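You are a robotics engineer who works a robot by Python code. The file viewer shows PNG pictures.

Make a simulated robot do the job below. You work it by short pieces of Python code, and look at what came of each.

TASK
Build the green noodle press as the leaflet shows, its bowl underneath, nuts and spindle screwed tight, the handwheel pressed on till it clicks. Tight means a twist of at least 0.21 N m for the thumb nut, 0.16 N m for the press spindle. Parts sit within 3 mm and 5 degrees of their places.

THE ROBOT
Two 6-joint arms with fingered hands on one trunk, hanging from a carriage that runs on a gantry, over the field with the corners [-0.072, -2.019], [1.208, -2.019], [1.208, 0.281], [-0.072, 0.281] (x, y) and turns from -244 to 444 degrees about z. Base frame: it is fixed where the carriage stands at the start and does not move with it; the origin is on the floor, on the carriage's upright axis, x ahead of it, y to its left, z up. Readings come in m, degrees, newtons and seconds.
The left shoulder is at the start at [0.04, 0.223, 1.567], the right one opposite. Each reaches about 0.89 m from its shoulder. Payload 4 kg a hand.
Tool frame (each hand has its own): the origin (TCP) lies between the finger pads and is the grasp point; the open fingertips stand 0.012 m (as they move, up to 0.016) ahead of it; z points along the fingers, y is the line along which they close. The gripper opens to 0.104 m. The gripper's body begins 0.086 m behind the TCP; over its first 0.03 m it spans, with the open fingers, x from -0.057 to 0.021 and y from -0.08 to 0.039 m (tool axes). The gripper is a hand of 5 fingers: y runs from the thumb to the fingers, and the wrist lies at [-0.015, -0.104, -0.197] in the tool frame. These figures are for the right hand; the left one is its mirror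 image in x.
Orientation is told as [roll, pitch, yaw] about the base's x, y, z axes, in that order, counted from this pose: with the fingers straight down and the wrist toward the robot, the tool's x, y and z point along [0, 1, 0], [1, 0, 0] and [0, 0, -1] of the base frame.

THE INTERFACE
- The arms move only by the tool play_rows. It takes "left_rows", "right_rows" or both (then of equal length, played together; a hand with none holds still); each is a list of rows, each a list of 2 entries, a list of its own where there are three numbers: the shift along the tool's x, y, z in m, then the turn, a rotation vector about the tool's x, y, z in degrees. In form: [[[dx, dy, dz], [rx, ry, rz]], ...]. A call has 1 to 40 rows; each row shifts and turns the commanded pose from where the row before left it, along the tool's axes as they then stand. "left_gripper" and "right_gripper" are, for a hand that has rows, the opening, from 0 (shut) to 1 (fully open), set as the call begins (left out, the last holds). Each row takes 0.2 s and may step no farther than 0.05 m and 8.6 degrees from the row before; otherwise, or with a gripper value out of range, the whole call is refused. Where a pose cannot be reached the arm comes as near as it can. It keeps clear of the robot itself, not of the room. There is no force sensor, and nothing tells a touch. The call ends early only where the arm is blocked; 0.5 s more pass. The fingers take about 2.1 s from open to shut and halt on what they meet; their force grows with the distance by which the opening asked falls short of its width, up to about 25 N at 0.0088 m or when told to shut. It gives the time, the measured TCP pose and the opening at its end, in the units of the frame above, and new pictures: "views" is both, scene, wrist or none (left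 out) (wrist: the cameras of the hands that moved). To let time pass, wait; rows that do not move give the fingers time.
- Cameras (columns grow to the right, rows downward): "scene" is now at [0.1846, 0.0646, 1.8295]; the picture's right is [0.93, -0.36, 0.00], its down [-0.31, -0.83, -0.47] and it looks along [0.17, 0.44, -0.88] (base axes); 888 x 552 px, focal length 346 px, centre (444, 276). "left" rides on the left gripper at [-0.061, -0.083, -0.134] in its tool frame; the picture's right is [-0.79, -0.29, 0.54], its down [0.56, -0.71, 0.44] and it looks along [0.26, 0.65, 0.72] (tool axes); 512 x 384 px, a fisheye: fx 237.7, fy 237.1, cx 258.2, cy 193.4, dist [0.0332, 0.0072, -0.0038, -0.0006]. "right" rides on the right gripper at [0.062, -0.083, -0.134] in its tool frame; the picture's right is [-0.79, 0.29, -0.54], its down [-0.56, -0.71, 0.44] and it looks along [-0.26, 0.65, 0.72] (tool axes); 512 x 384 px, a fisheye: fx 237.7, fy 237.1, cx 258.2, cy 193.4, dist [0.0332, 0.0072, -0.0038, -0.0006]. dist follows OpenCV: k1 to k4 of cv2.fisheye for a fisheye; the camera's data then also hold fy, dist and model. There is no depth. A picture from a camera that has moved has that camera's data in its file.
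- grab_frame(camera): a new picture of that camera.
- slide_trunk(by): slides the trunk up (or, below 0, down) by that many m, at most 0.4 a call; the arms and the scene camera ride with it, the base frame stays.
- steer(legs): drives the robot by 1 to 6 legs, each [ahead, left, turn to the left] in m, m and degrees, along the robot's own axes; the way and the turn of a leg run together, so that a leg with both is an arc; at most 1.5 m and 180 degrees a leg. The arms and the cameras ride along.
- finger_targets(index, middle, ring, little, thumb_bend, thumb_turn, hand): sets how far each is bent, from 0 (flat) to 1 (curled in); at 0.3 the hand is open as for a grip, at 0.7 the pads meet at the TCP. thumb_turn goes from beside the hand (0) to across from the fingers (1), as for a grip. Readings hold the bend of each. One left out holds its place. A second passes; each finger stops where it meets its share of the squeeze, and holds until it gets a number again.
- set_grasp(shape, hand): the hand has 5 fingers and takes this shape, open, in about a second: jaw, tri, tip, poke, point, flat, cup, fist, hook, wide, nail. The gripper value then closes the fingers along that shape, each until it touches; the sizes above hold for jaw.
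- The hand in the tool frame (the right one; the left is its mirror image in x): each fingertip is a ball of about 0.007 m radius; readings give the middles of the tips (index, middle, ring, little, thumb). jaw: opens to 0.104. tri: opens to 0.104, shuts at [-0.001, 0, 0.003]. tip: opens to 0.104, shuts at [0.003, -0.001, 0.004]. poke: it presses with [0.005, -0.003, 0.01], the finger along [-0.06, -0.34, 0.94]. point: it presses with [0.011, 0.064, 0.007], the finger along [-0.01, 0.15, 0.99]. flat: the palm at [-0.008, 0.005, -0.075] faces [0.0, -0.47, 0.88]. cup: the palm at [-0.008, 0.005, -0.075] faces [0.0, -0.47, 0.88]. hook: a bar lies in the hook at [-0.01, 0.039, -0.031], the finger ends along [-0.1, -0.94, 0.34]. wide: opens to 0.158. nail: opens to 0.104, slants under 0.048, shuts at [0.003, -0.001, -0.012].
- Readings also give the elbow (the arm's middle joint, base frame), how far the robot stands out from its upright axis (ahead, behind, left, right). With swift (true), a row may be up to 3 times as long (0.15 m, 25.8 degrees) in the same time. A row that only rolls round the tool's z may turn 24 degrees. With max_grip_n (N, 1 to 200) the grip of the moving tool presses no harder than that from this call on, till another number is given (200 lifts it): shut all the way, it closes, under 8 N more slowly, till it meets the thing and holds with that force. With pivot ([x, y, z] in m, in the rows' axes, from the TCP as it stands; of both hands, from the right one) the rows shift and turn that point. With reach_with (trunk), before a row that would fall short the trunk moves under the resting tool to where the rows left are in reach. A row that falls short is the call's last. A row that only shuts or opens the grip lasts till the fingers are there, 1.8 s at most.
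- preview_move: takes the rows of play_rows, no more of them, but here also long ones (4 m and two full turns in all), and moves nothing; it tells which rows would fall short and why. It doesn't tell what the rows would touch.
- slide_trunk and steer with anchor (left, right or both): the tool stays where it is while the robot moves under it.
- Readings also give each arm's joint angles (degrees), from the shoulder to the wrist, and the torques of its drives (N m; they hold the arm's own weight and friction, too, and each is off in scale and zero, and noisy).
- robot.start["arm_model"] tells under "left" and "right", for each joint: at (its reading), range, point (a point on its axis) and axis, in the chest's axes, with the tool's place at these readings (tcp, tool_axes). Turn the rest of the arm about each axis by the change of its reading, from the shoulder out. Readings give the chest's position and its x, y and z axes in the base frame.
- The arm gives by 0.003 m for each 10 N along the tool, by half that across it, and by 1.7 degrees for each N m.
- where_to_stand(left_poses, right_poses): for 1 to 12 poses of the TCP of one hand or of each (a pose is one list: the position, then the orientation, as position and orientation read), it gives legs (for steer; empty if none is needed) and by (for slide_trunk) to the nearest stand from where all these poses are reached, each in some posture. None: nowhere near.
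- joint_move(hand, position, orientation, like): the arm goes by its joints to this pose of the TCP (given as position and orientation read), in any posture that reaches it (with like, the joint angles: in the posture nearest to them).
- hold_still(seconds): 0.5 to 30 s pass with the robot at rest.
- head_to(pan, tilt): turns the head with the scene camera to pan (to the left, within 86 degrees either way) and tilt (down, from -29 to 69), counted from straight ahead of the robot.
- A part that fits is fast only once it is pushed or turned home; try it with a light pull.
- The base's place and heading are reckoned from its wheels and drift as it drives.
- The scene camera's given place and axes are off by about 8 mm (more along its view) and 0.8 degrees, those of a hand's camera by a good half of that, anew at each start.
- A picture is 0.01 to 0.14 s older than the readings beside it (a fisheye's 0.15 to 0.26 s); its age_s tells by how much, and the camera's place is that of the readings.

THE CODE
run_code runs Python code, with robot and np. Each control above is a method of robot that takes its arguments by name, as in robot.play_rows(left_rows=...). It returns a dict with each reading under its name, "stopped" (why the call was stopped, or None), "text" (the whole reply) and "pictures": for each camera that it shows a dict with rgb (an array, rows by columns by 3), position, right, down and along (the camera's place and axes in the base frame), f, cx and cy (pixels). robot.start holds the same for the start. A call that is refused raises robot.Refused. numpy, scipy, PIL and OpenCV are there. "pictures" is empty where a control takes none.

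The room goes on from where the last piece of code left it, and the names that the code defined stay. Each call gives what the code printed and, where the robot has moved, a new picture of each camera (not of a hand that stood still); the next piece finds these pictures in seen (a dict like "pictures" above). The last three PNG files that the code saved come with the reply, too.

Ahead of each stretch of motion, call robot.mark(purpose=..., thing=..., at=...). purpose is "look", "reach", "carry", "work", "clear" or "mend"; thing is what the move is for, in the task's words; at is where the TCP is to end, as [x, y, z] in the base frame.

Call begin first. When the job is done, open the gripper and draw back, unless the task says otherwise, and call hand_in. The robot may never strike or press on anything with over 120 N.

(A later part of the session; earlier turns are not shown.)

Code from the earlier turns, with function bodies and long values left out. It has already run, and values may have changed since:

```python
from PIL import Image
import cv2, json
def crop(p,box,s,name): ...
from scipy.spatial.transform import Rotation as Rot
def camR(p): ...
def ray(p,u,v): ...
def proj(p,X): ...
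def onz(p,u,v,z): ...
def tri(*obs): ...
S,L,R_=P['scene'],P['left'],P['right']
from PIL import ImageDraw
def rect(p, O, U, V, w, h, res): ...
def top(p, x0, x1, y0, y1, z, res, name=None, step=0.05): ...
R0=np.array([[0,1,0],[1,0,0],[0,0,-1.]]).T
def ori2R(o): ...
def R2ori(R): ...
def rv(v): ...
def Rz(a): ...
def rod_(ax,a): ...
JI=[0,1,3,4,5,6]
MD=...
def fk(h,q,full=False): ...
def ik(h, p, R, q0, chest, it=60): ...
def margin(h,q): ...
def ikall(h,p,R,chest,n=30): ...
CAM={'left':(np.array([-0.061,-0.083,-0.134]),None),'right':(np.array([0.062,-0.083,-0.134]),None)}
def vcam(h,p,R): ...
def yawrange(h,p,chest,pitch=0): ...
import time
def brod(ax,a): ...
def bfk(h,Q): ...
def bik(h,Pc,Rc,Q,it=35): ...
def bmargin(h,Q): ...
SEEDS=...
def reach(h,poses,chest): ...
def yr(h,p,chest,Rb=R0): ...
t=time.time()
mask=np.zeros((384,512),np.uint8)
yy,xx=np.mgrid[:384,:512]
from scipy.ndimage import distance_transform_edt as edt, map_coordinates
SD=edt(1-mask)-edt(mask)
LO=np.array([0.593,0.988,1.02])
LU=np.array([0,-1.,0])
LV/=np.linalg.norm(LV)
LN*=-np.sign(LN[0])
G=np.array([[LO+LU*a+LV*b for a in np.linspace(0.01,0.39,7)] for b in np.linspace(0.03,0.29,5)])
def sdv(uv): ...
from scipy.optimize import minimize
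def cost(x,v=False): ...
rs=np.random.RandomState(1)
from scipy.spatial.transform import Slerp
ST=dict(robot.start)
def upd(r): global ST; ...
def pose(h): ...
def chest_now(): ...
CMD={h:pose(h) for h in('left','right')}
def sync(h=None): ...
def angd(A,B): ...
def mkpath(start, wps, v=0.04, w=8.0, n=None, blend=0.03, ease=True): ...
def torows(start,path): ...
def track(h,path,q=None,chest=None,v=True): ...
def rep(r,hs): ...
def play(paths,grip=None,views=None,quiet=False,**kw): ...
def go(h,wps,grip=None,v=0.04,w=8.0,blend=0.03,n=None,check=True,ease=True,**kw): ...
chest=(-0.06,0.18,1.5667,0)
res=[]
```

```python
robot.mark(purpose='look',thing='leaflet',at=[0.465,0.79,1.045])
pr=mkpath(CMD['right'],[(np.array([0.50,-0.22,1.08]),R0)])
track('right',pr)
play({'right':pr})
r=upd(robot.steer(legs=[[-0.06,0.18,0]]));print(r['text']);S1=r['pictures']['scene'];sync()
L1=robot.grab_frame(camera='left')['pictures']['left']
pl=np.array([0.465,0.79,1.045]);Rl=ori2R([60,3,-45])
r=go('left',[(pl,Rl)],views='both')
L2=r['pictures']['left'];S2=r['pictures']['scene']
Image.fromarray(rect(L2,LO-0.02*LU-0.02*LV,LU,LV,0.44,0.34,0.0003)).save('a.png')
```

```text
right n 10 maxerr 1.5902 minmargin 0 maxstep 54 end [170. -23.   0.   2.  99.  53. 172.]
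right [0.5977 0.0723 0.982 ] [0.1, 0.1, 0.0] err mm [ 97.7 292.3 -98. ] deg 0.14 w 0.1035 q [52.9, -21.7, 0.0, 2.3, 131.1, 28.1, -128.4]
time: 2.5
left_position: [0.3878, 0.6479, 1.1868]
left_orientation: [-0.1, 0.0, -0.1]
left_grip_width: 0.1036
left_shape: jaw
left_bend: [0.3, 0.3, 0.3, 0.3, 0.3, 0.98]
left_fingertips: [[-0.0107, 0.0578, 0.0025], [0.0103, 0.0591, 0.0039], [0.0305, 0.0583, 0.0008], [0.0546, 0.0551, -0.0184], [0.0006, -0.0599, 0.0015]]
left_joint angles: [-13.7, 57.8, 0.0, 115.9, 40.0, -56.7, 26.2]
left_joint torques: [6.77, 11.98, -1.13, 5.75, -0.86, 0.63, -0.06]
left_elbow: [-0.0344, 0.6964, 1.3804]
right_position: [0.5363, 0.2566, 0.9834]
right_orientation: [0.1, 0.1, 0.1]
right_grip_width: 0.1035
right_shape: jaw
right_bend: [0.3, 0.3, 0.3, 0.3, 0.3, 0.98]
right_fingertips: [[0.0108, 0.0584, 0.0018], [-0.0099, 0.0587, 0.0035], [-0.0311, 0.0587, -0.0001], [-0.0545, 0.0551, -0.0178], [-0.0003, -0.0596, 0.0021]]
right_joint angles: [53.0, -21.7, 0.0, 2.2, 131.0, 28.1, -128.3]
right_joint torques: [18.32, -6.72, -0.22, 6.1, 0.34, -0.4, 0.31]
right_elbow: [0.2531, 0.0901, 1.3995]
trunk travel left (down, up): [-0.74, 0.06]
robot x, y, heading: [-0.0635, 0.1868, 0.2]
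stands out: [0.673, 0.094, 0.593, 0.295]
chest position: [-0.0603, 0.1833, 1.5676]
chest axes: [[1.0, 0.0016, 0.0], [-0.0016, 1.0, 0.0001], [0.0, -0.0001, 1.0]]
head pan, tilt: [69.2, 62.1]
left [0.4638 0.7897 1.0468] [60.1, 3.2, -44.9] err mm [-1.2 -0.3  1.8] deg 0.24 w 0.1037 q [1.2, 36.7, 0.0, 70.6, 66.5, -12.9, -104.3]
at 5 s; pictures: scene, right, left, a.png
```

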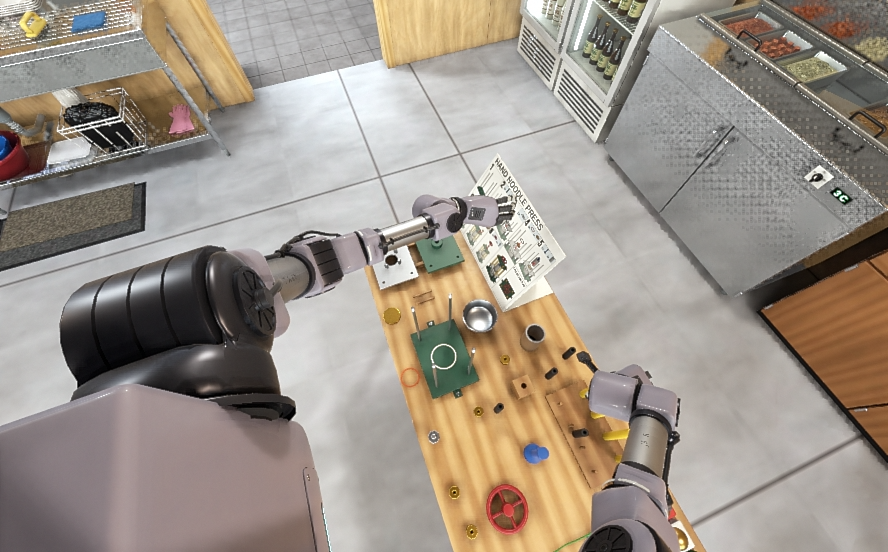

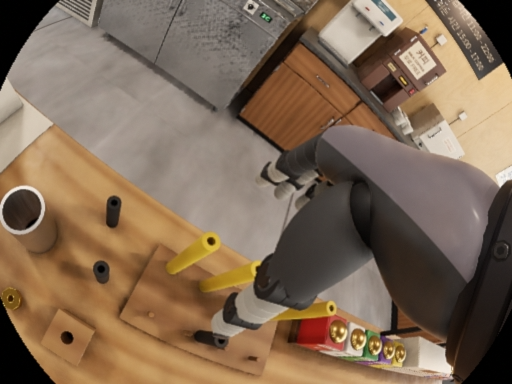

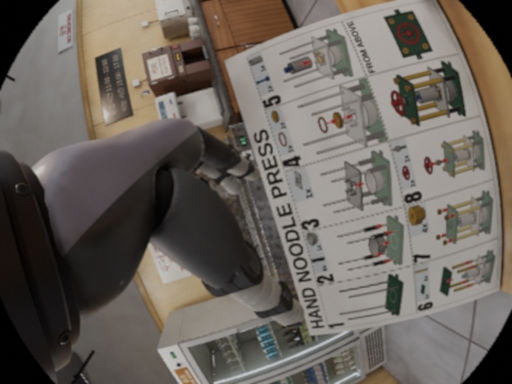

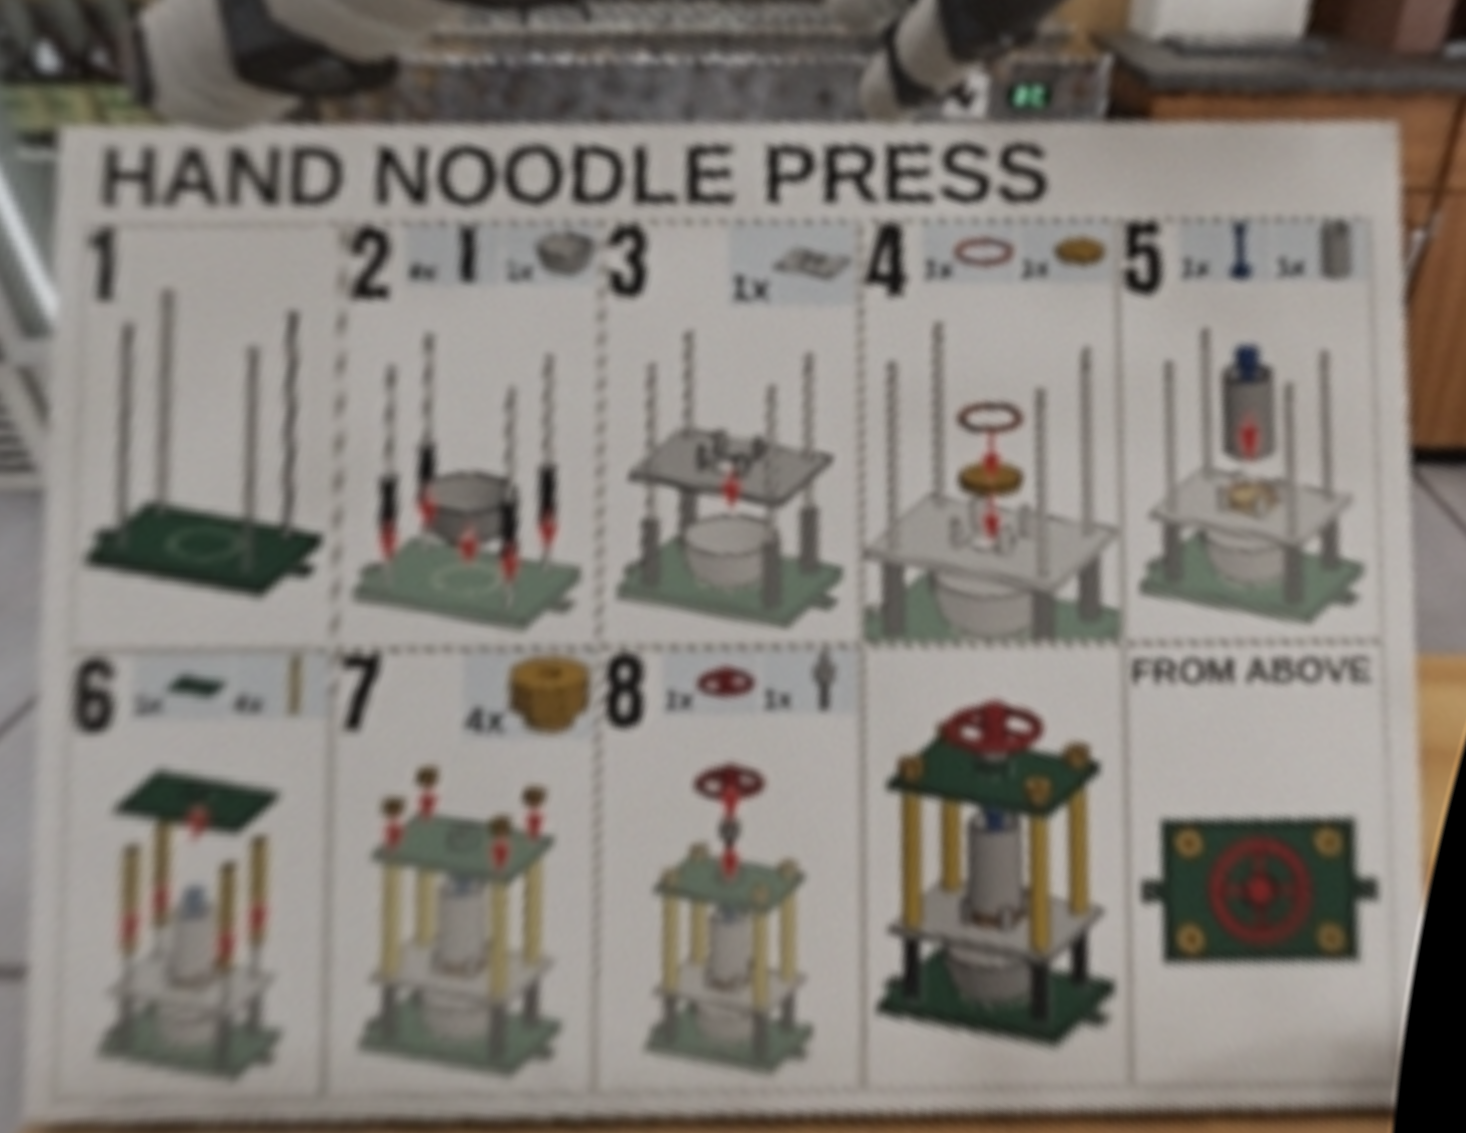

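```python
def sharp(im,s,a=1.5):
    im=im.astype(np.float32);b=cv2.GaussianBlur(im,(0,0),s);return np.clip((im+a*(im-b))*1.25,0,255).astype(np.uint8)
fr=[robot.grab_frame(camera='left')['pictures']['left']['rgb'].astype(float) for _ in range(6)]
L2a=dict(L2);L2a['rgb']=np.mean(fr,0).astype(np.float32)
Image.fromarray(sharp(rect(L2a,LO+0.14*LU+0.04*LV,LU,LV,0.26,0.14,0.00017),7)).save('a.png')
Image.fromarray(sharp(rect(L2a,LO+0.06*LU+0.165*LV,LU,LV,0.28,0.15,0.00018),7)).save('b.png')
top(S2,0.05,0.7,0.0,1.05,0.755,0.0007,'c.png')
```

```text
at 5 s; pictures: a.png, b.png, c.png
```

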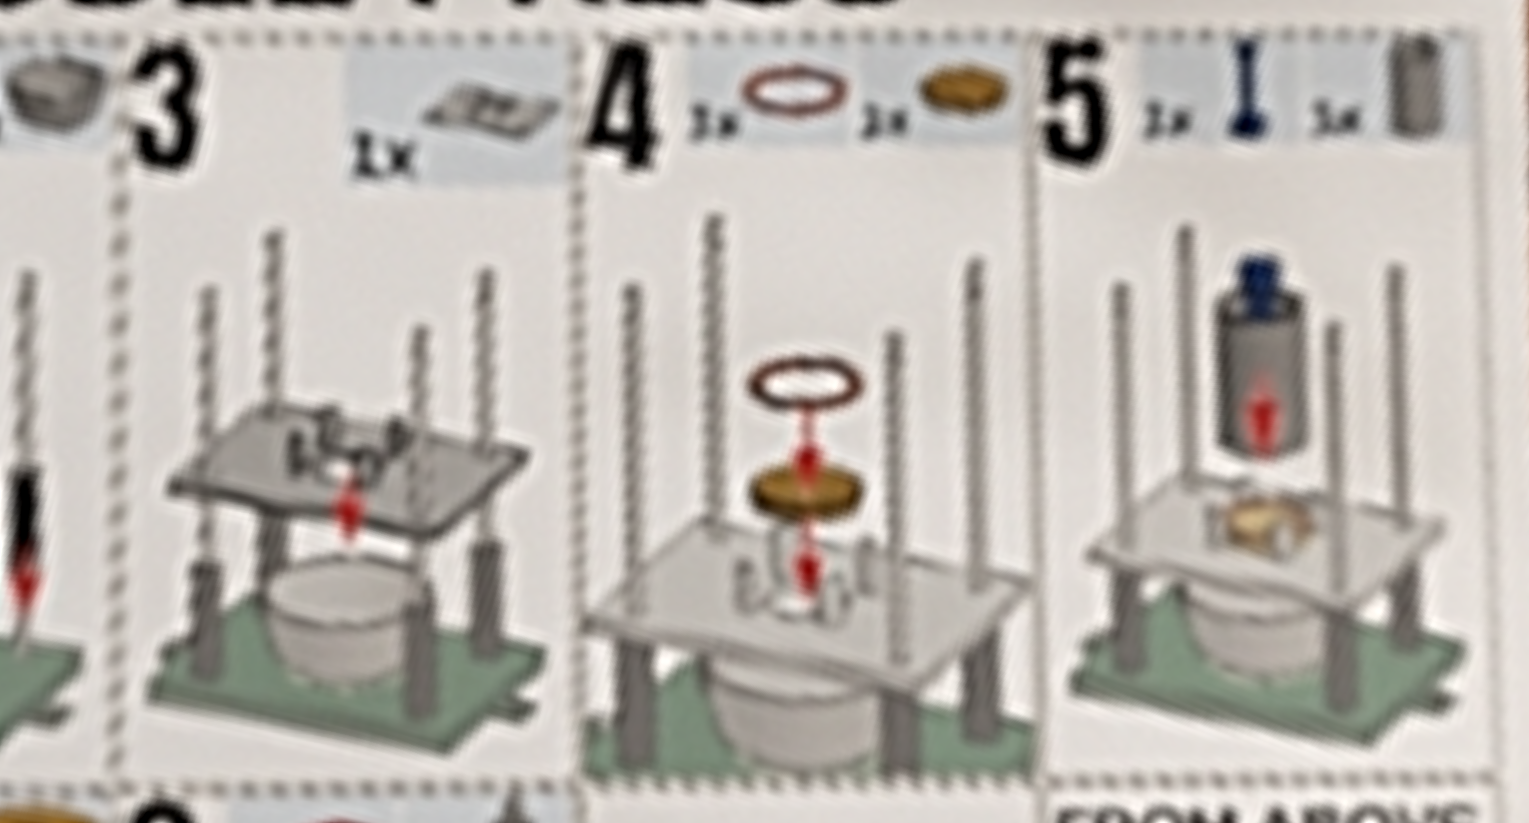

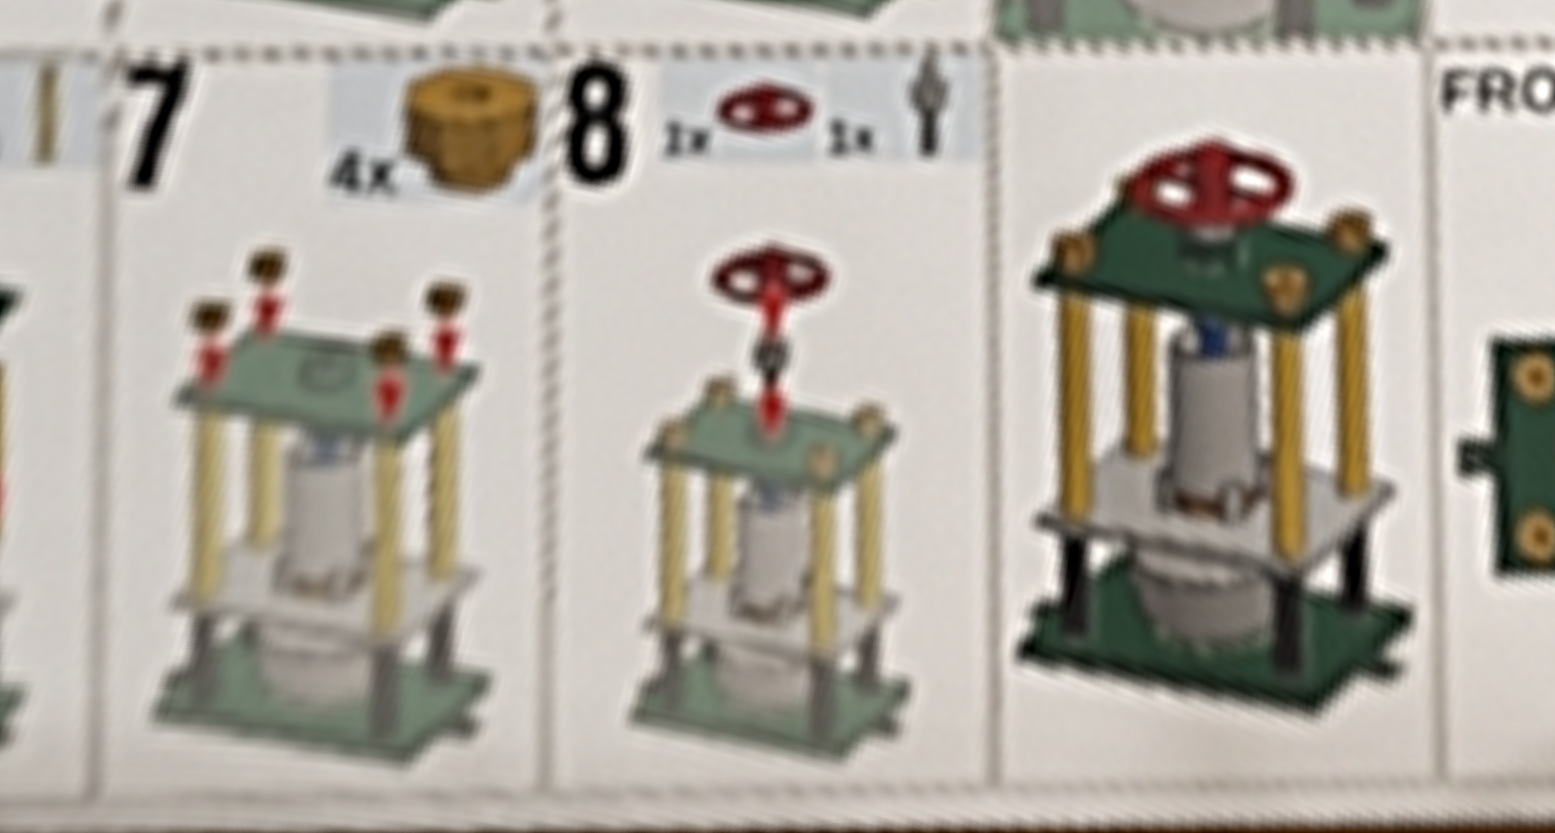

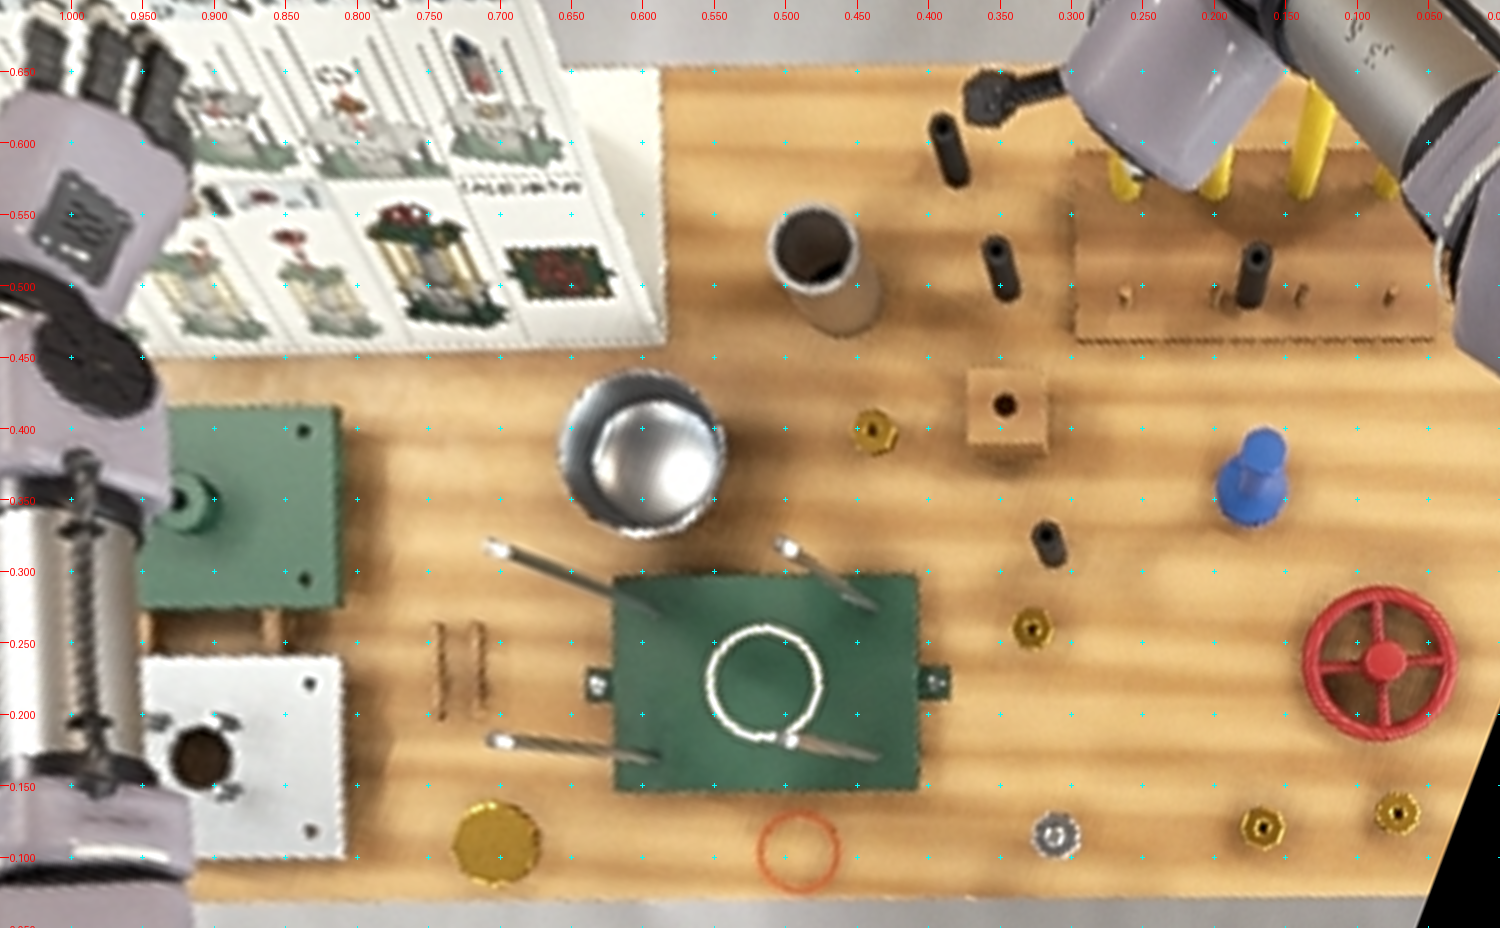

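```python
for k in range(3):
    r=robot.grab_frame(camera='left');p=r['pictures']['left']
    print([kk for kk in r.keys()]) if k==0 else None
    print(p['position'],p['along'],r.get('left_position'),r.get('left_orientation'))
p_,R_l=pose('left');print(R_l.T@(L2['position']-p_),Rot.from_matrix(CAM['left'][1].T@R_l.T@camR(L2)).as_rotvec()*57.3)
R1=seen['right'] if 'right' in seen else None
R1=robot.grab_frame(camera='right')['pictures']['right']
p_,R_r=pose('right');print(R_r.T@(R1['position']-p_),Rot.from_matrix(CAM['right'][1].T@R_r.T@camR(R1)).as_rotvec()*57.3)
def zoom(p,u,v,r=40,s=10,name=None,marks=(),gain=1.0,ry=None):
    ry=ry or r
    u0,v0=int(u-r),int(v-ry)
    im=Image.fromarray(np.clip(p['rgb']*float(gain),0,255).astype(np.uint8)).crop((u0,v0,u0+2*r,v0+2*ry)).resize((int(2*r*s),int(2*ry*s)),Image.BICUBIC);d=ImageDraw.Draw(im)
    st=10 if r<=70 else 20
    for a in range((u0//st+1)*st,u0+2*r,st):
        x=(a-u0+.5)*s;d.line([(x,0),(x,6)],fill=(255,0,0));d.text((x-8,7),str(a),fill=(255,0,0))
        for b in range((v0//st+1)*st,v0+2*ry,st):
            y=(b-v0+.5)*s;d.point([(x,y),(x+1,y),(x-1,y),(x,y+1),(x,y-1)],fill=(0,255,255))
    for b in range((v0//st+1)*st,v0+2*ry,st):
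        y=(b-v0+.5)*s;d.line([(0,y),(6,y)],fill=(255,0,0));d.text((8,y-5),str(b),fill=(255,0,0))
    for m in marks:
        m=np.asarray(m,float)
        if m.ndim==1:
            x,y=(m[0]-u0+.5)*s,(m[1]-v0+.5)*s;d.line([(x-5,y),(x+5,y)],fill=(255,0,255));d.line([(x,y-5),(x,y+5)],fill=(255,0,255))
        else: d.line([((a-u0+.5)*s,(b-v0+.5)*s) for a,b in m],fill=(255,0,255))
    if name: im.save(name)
    return im
def side(ims,name):
    W=sum(i.width for i in ims)+4*len(ims);H=max(i.height for i in ims);o=Image.new('RGB',(W,H));x=0
    for i in ims:o.paste(i,(x,0));x+=i.width+4
    o.save(name)
side([zoom(S,400,300,55,7,ry=70),zoom(S2,442,340,55,7,ry=70)],'a.png')
Image.fromarray(L1['rgb']).resize((1280,960),Image.BICUBIC).save('b.png')
zoom(R1,130,280,130,5.5,'c.png',ry=104)
```

```text
['stopped', 'text', 'taken', 'pictures']
[0.3024 0.7438 1.0631] [ 0.9823  0.0802 -0.1695] None None
[0.3024 0.7438 1.0631] [ 0.9823  0.0802 -0.1695] None None
[0.3024 0.7438 1.0631] [ 0.9823  0.0802 -0.1695] None None
[-0.0629 -0.0827 -0.1328] [0.1087 0.0038 0.0917]
[ 0.0619 -0.0832 -0.1336] [-0.0392 -0.0965 -0.157 ]
at 5 s; pictures: a.png, b.png, c.png
```

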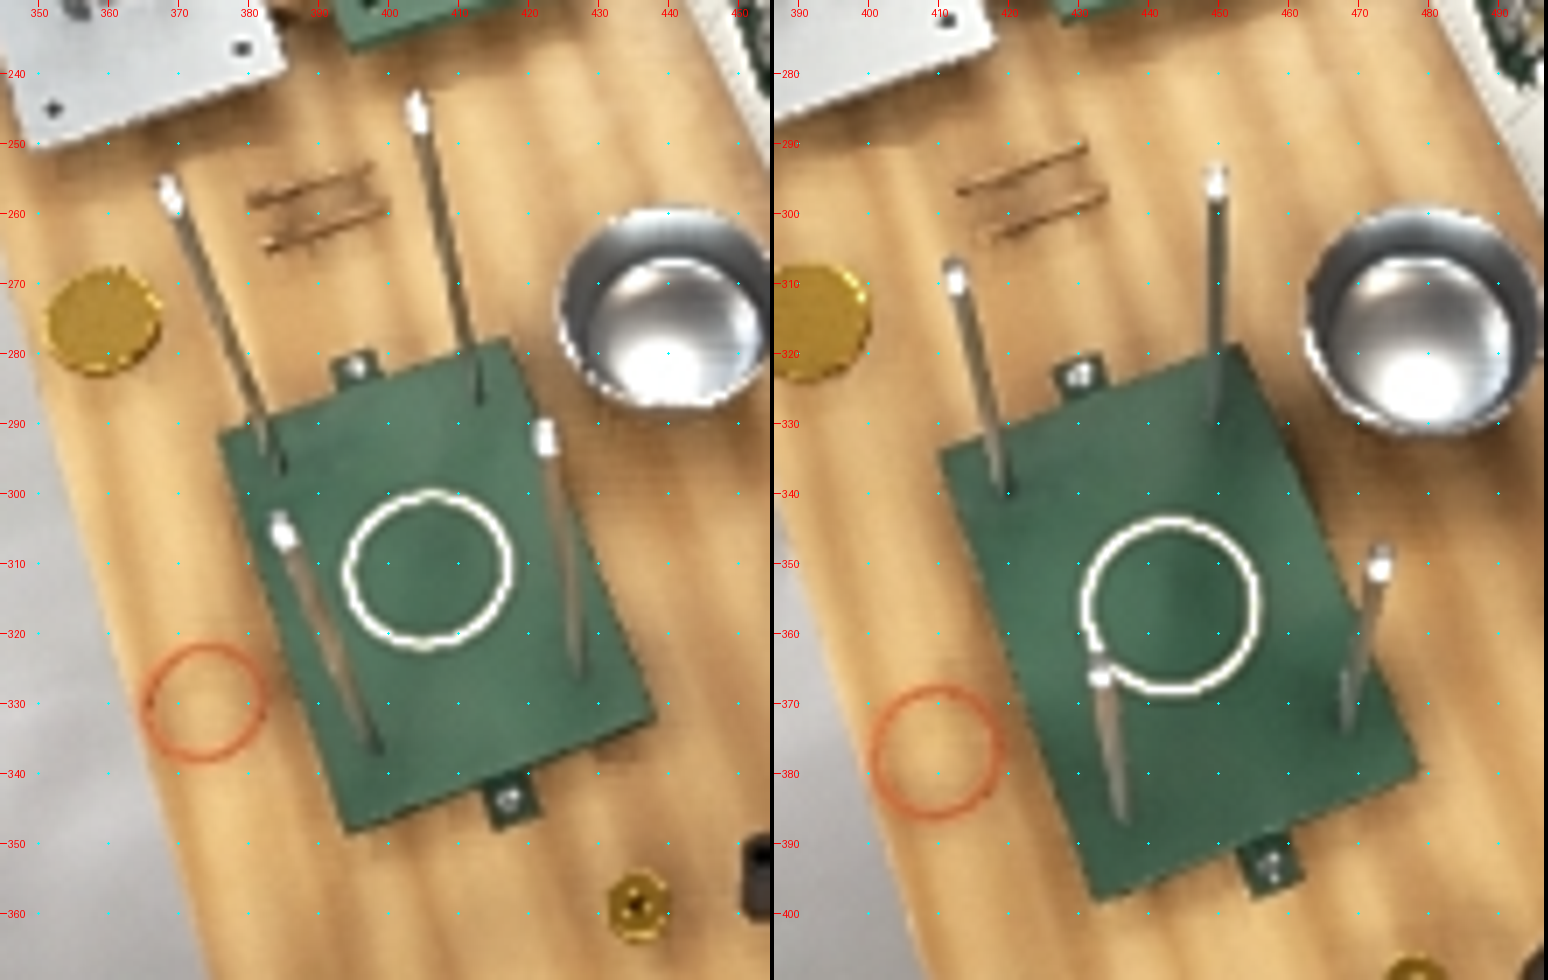

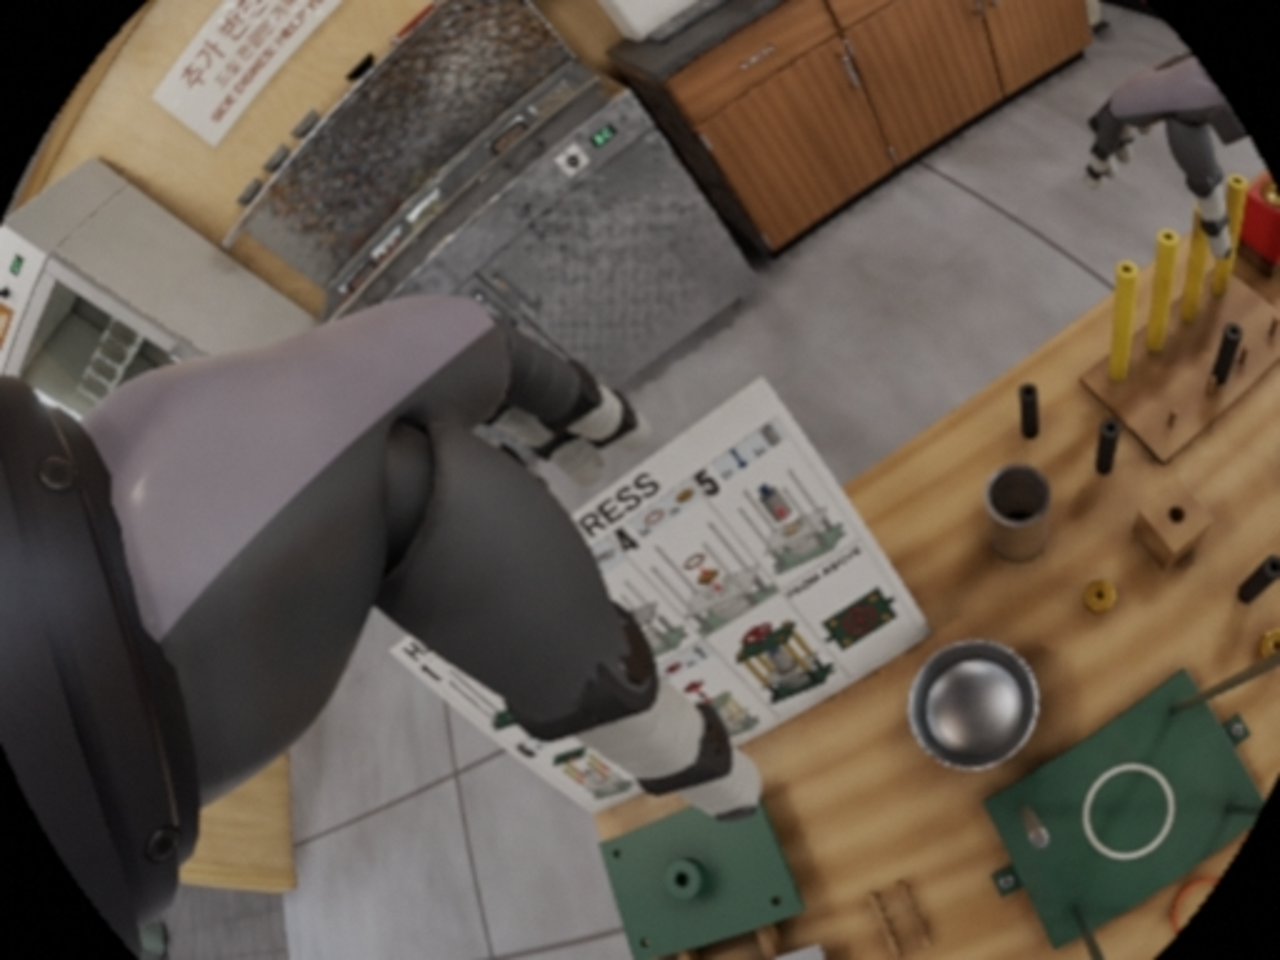

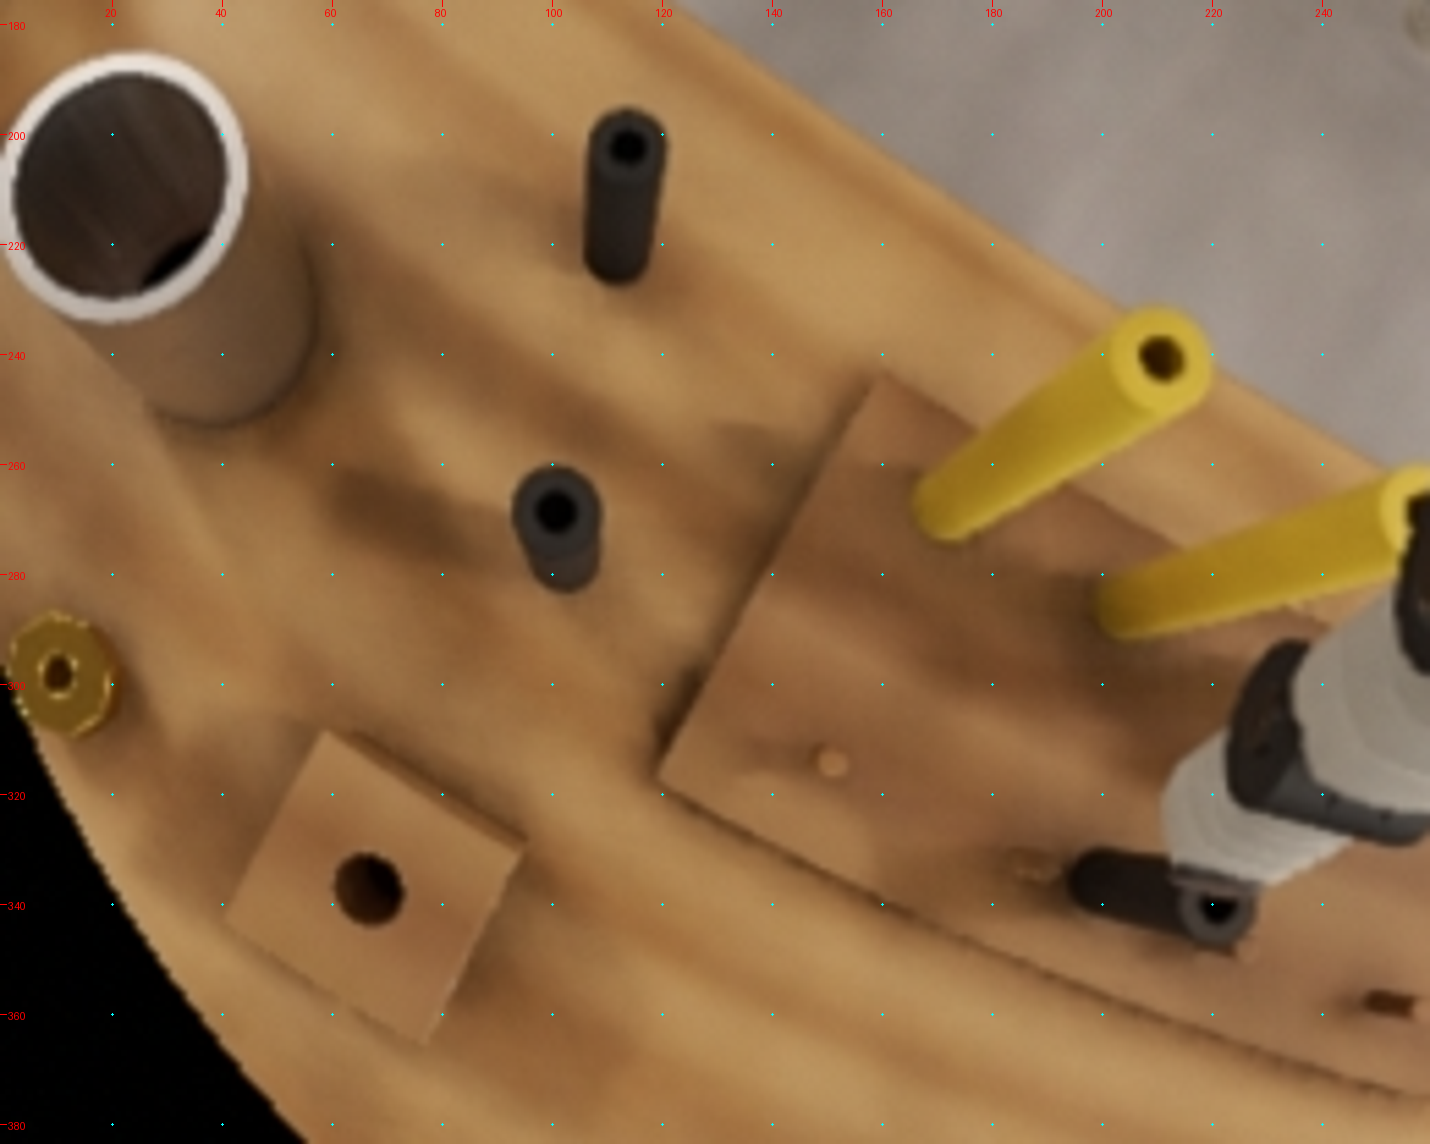

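```python
IM={}
def reg(name,p,cam,stand): 
    q=dict(p);q['cam']=cam;q['stand']=stand;IM[name]=q;return q
reg('S0',S,'scene',0);reg('L0',L,'left',0);reg('R0',R_,'right',0);reg('S2',S2,'scene',1);reg('L1',L1,'left',1);reg('R1',R1,'right',1);reg('L2',L2,'left',1)
zoom(L,415,260,100,7,'a.png',ry=100,gain=1.3)
zoom(L1,420,255,92,7,'b.png',ry=128,gain=1.3)
zoom(R_,105,275,105,7,'c.png',ry=105,gain=1.2)
```

```text
at 5 s; pictures: a.png, b.png, c.png
```

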